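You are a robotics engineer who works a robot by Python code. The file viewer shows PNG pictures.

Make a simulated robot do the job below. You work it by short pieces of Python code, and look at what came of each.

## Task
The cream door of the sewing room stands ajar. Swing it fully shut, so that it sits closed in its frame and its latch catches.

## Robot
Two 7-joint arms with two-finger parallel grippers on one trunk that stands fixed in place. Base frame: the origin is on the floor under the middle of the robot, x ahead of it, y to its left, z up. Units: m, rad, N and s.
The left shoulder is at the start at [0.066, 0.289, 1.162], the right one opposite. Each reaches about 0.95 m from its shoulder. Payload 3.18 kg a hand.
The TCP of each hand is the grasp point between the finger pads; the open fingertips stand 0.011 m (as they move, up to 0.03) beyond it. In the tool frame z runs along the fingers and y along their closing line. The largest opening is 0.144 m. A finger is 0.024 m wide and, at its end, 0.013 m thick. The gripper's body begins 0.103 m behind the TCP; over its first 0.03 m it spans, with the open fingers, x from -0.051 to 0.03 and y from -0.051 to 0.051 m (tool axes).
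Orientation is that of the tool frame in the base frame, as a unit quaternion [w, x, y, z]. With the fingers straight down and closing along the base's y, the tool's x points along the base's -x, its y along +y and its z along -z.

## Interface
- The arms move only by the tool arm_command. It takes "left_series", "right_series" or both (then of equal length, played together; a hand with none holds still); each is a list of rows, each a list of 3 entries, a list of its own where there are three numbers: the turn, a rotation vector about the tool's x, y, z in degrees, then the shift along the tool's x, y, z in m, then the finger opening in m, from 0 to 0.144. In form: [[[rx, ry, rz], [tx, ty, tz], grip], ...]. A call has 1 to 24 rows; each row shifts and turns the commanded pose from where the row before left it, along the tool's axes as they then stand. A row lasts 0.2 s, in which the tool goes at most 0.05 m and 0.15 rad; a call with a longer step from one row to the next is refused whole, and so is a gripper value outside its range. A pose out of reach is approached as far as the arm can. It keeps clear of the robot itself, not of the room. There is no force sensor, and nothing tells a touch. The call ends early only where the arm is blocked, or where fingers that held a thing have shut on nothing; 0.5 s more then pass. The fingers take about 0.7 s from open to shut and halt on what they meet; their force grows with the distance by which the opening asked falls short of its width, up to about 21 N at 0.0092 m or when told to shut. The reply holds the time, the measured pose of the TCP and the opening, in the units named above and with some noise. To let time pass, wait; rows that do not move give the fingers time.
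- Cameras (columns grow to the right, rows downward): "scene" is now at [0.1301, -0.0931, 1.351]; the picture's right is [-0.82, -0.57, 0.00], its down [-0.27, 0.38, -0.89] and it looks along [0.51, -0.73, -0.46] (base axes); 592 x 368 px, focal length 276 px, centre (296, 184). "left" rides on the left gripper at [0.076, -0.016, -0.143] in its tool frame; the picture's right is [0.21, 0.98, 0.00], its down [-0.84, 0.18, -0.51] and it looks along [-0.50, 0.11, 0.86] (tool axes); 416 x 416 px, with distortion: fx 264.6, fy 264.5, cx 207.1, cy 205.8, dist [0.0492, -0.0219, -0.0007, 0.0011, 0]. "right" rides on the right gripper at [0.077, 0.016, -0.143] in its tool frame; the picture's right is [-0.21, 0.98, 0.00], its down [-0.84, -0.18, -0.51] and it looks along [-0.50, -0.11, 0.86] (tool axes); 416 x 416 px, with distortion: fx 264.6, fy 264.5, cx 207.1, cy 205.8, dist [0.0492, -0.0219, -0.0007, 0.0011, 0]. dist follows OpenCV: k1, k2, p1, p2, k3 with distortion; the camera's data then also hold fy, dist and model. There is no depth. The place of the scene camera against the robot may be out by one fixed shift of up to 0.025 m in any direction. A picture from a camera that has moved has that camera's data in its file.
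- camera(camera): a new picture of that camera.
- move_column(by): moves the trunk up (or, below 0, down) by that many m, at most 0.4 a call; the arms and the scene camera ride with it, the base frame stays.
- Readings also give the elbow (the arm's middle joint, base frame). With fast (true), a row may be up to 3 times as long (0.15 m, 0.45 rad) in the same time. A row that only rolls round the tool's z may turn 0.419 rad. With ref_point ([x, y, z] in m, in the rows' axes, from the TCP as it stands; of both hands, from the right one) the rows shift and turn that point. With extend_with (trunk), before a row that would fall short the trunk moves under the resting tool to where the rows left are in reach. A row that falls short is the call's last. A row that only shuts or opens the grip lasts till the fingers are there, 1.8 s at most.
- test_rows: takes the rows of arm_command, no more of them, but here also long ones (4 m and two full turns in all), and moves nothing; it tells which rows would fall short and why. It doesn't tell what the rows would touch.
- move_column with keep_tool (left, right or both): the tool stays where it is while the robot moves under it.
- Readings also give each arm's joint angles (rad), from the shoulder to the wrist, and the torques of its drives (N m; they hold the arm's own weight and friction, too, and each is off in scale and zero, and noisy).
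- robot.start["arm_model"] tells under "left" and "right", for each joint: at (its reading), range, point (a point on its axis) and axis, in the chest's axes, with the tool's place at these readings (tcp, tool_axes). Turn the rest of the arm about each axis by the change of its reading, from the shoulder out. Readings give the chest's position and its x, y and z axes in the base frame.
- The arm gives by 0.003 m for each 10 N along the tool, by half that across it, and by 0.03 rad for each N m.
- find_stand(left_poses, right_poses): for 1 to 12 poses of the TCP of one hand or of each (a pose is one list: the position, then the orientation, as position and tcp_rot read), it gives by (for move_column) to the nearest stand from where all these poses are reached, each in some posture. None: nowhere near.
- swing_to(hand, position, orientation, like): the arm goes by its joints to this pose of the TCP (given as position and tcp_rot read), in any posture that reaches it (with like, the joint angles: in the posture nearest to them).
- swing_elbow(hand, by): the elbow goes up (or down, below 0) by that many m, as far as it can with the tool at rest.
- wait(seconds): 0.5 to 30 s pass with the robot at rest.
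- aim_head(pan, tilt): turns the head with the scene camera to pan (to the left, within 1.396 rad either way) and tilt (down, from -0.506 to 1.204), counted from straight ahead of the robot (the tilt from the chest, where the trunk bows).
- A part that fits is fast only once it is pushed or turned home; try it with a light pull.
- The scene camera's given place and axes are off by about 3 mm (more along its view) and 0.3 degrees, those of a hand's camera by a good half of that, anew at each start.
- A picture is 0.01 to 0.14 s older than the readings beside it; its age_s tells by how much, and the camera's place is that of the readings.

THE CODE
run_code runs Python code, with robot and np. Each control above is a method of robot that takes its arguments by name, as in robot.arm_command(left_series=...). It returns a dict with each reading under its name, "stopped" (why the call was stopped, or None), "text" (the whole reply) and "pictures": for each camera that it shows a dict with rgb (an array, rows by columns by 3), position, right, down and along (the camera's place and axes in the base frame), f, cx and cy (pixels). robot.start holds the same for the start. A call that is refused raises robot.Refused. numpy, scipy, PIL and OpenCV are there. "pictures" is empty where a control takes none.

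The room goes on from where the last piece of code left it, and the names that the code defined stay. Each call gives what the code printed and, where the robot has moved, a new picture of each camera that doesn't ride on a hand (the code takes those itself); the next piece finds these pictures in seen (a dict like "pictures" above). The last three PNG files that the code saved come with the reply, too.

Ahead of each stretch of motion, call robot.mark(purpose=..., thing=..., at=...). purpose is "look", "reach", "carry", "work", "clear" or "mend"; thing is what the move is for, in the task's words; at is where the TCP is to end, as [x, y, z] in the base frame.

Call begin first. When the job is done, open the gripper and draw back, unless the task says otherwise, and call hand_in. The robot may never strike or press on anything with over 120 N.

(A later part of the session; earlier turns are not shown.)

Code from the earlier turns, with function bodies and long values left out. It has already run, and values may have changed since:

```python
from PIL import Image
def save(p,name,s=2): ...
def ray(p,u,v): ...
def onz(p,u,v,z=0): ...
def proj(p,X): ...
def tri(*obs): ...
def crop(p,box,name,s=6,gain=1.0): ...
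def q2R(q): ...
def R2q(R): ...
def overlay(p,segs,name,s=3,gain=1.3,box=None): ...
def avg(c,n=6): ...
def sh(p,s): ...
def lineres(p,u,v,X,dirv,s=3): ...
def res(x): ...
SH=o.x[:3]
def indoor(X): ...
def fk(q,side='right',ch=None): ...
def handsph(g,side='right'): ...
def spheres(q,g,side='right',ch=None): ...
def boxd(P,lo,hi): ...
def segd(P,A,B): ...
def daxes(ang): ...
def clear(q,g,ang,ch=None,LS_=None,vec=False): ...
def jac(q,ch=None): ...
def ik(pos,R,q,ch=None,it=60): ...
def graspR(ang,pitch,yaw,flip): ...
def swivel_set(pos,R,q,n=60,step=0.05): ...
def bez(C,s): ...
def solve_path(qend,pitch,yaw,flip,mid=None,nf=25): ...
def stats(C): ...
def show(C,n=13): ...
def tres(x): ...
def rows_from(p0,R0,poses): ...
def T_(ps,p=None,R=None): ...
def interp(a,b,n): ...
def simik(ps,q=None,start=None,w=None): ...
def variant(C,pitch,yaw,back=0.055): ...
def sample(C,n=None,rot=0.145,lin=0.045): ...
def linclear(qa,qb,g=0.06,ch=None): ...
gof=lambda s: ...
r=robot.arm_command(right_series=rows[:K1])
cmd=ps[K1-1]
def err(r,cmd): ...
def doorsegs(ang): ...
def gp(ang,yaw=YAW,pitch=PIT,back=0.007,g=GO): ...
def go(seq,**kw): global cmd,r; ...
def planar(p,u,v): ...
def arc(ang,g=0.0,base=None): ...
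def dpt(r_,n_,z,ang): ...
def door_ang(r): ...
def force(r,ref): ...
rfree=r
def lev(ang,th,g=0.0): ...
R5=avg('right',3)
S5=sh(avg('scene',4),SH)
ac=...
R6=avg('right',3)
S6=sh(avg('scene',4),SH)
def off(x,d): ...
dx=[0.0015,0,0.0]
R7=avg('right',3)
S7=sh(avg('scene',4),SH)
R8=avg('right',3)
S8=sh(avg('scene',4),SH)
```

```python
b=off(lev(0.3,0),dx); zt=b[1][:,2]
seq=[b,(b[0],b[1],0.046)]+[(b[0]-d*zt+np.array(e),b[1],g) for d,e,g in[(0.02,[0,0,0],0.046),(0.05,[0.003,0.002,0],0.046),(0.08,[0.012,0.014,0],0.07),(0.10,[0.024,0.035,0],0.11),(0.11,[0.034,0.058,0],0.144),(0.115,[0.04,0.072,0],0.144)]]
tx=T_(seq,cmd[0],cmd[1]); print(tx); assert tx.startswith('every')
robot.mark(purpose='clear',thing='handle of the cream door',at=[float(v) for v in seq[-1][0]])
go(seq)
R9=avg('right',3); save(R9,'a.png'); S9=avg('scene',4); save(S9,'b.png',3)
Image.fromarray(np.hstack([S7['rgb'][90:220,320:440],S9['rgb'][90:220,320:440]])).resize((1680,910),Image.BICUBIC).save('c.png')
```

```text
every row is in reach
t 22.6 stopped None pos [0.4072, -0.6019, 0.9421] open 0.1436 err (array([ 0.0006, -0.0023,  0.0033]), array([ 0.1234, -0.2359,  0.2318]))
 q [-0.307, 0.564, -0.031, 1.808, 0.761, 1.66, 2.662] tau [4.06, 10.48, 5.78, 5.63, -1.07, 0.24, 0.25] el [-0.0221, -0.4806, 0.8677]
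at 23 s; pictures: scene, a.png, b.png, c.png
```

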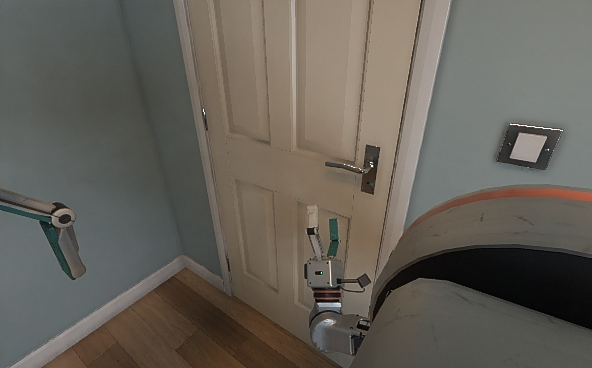

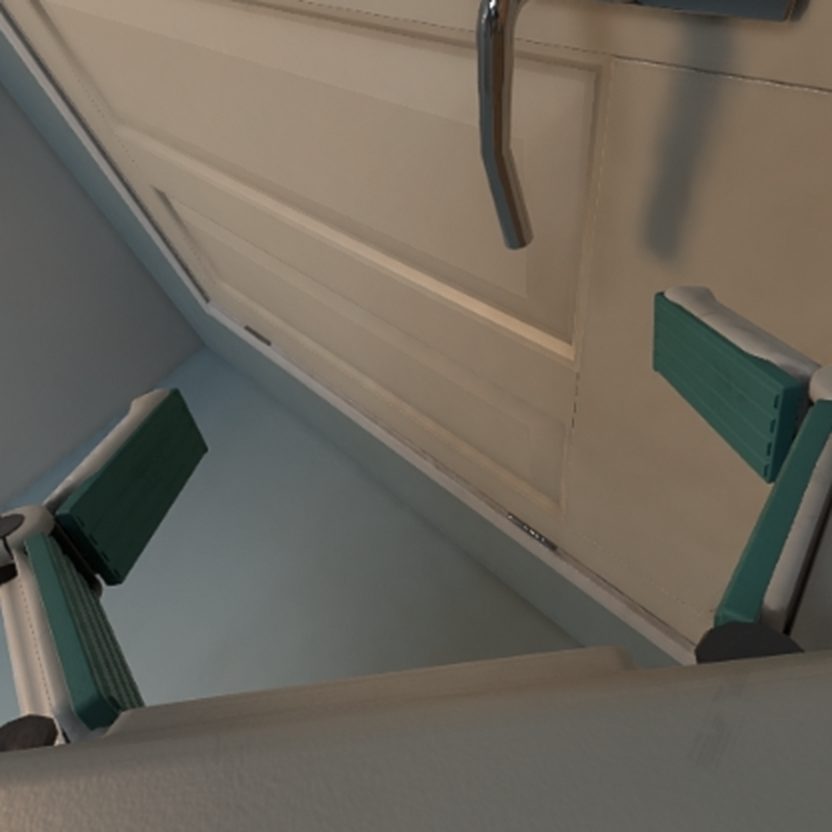

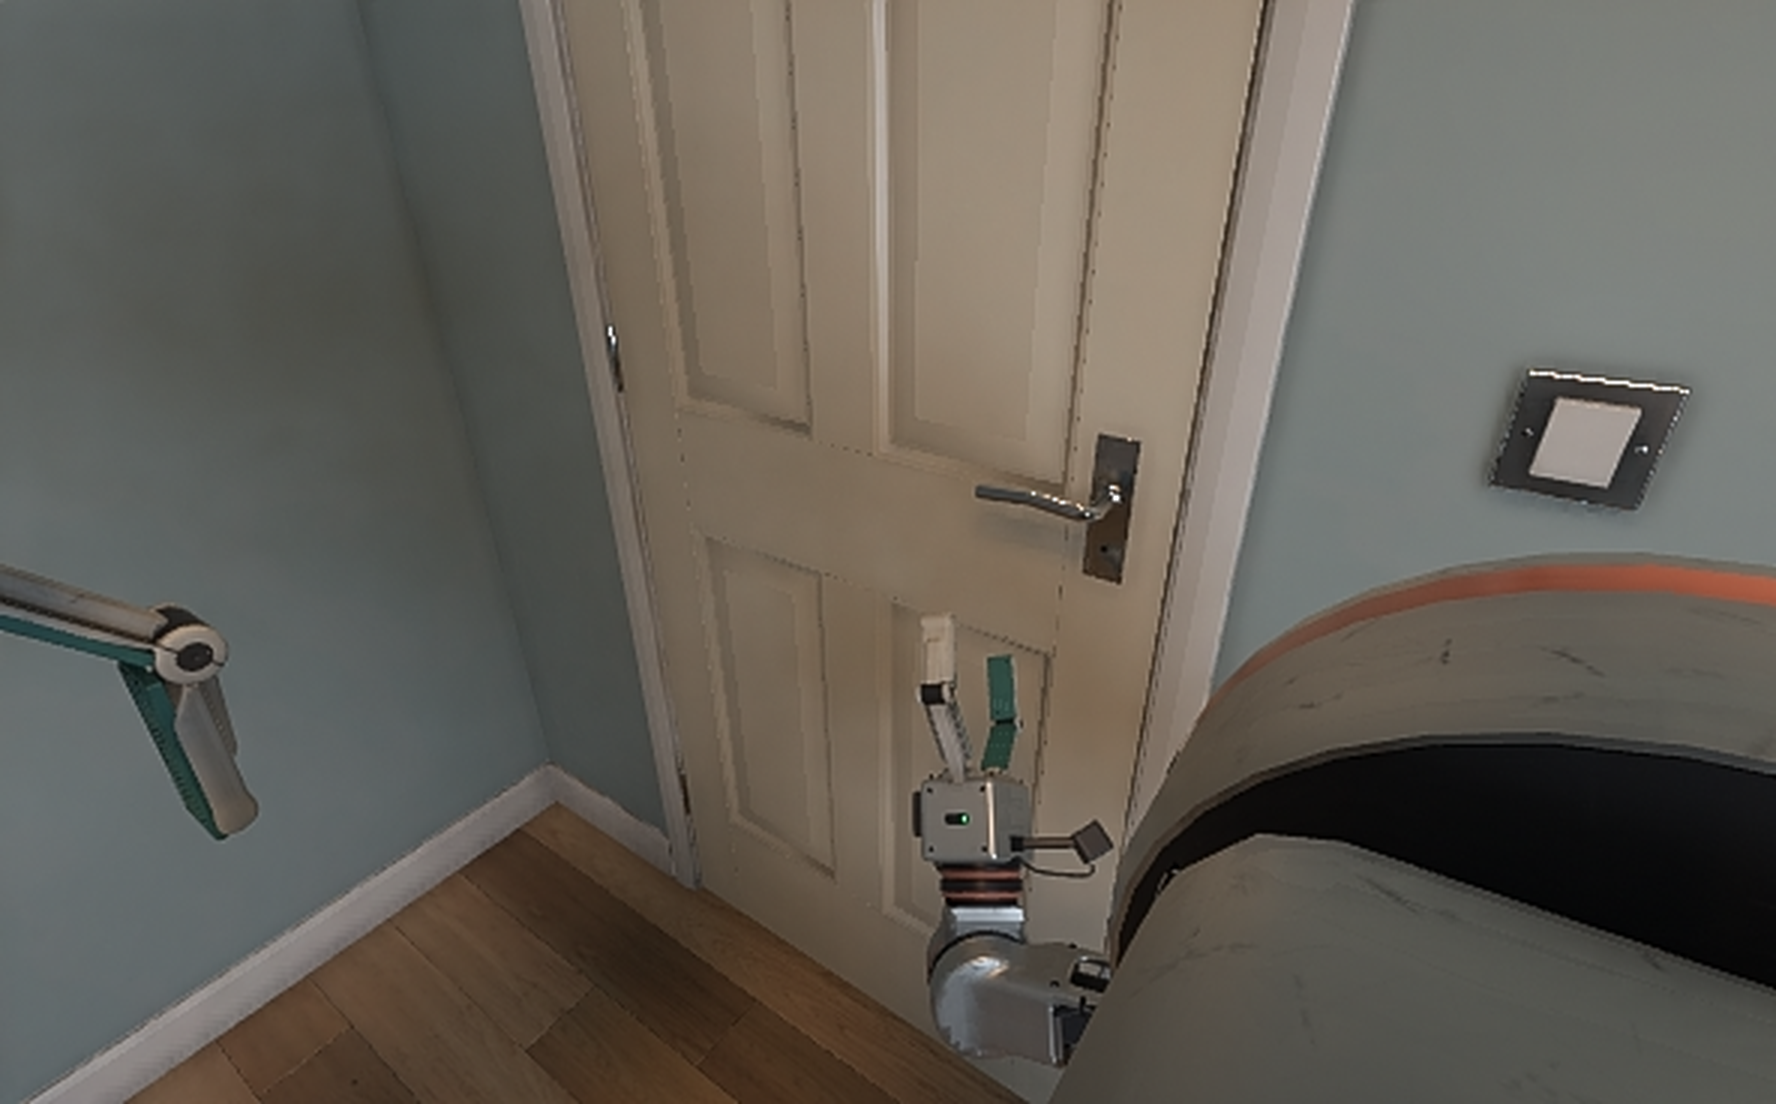

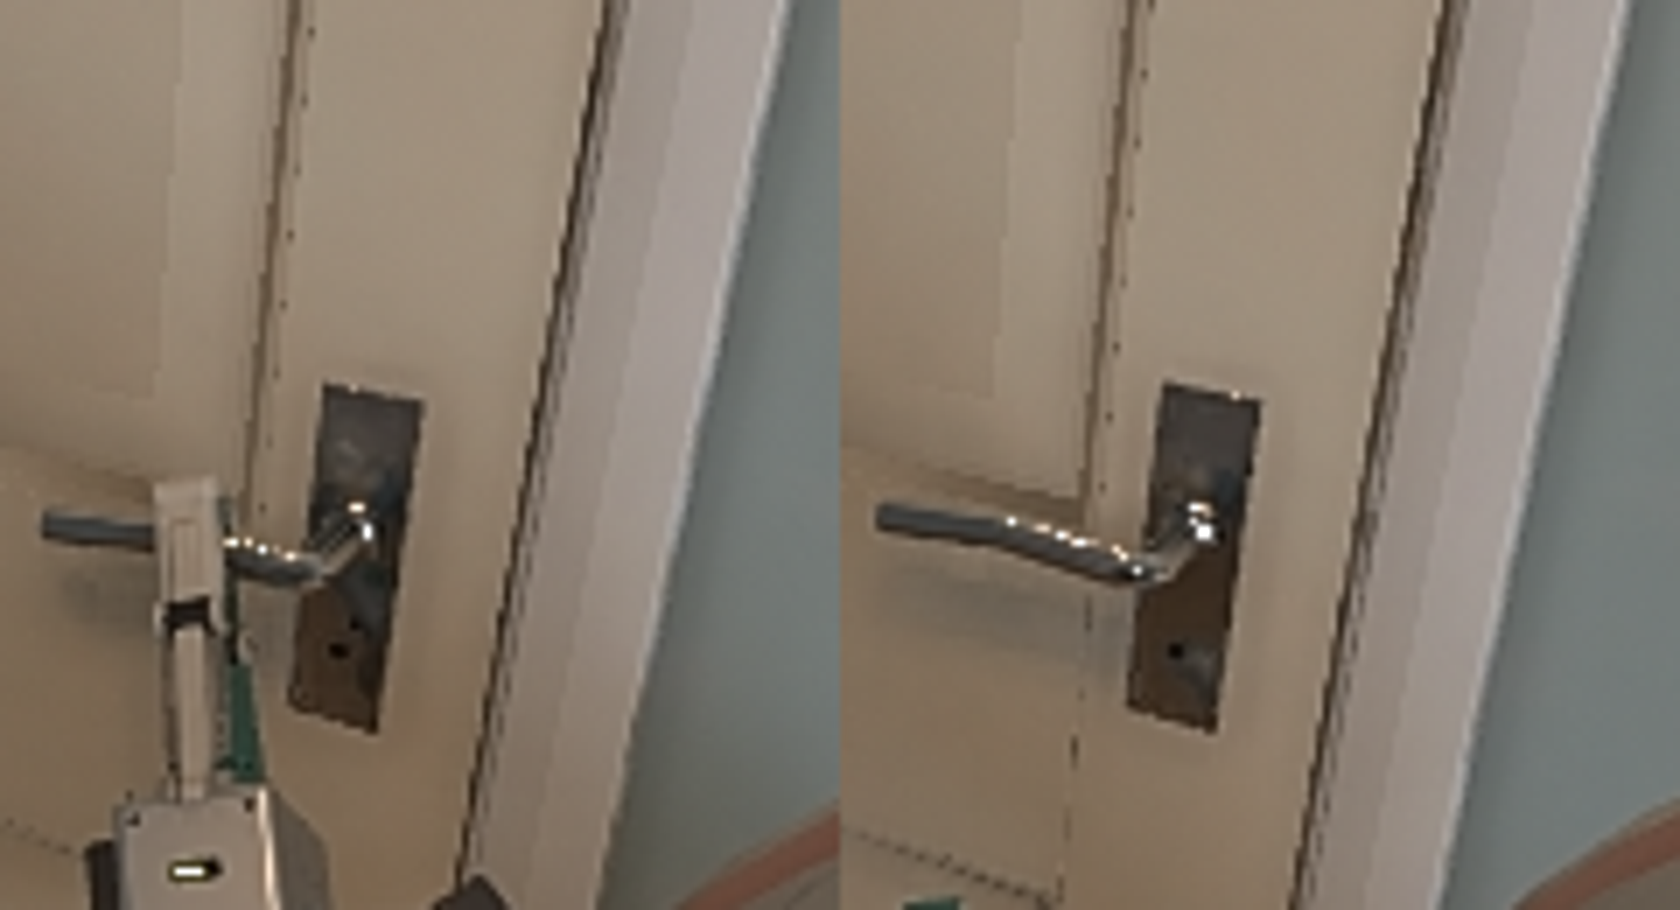

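Request:
hand_in()

```text
Handed in.
```

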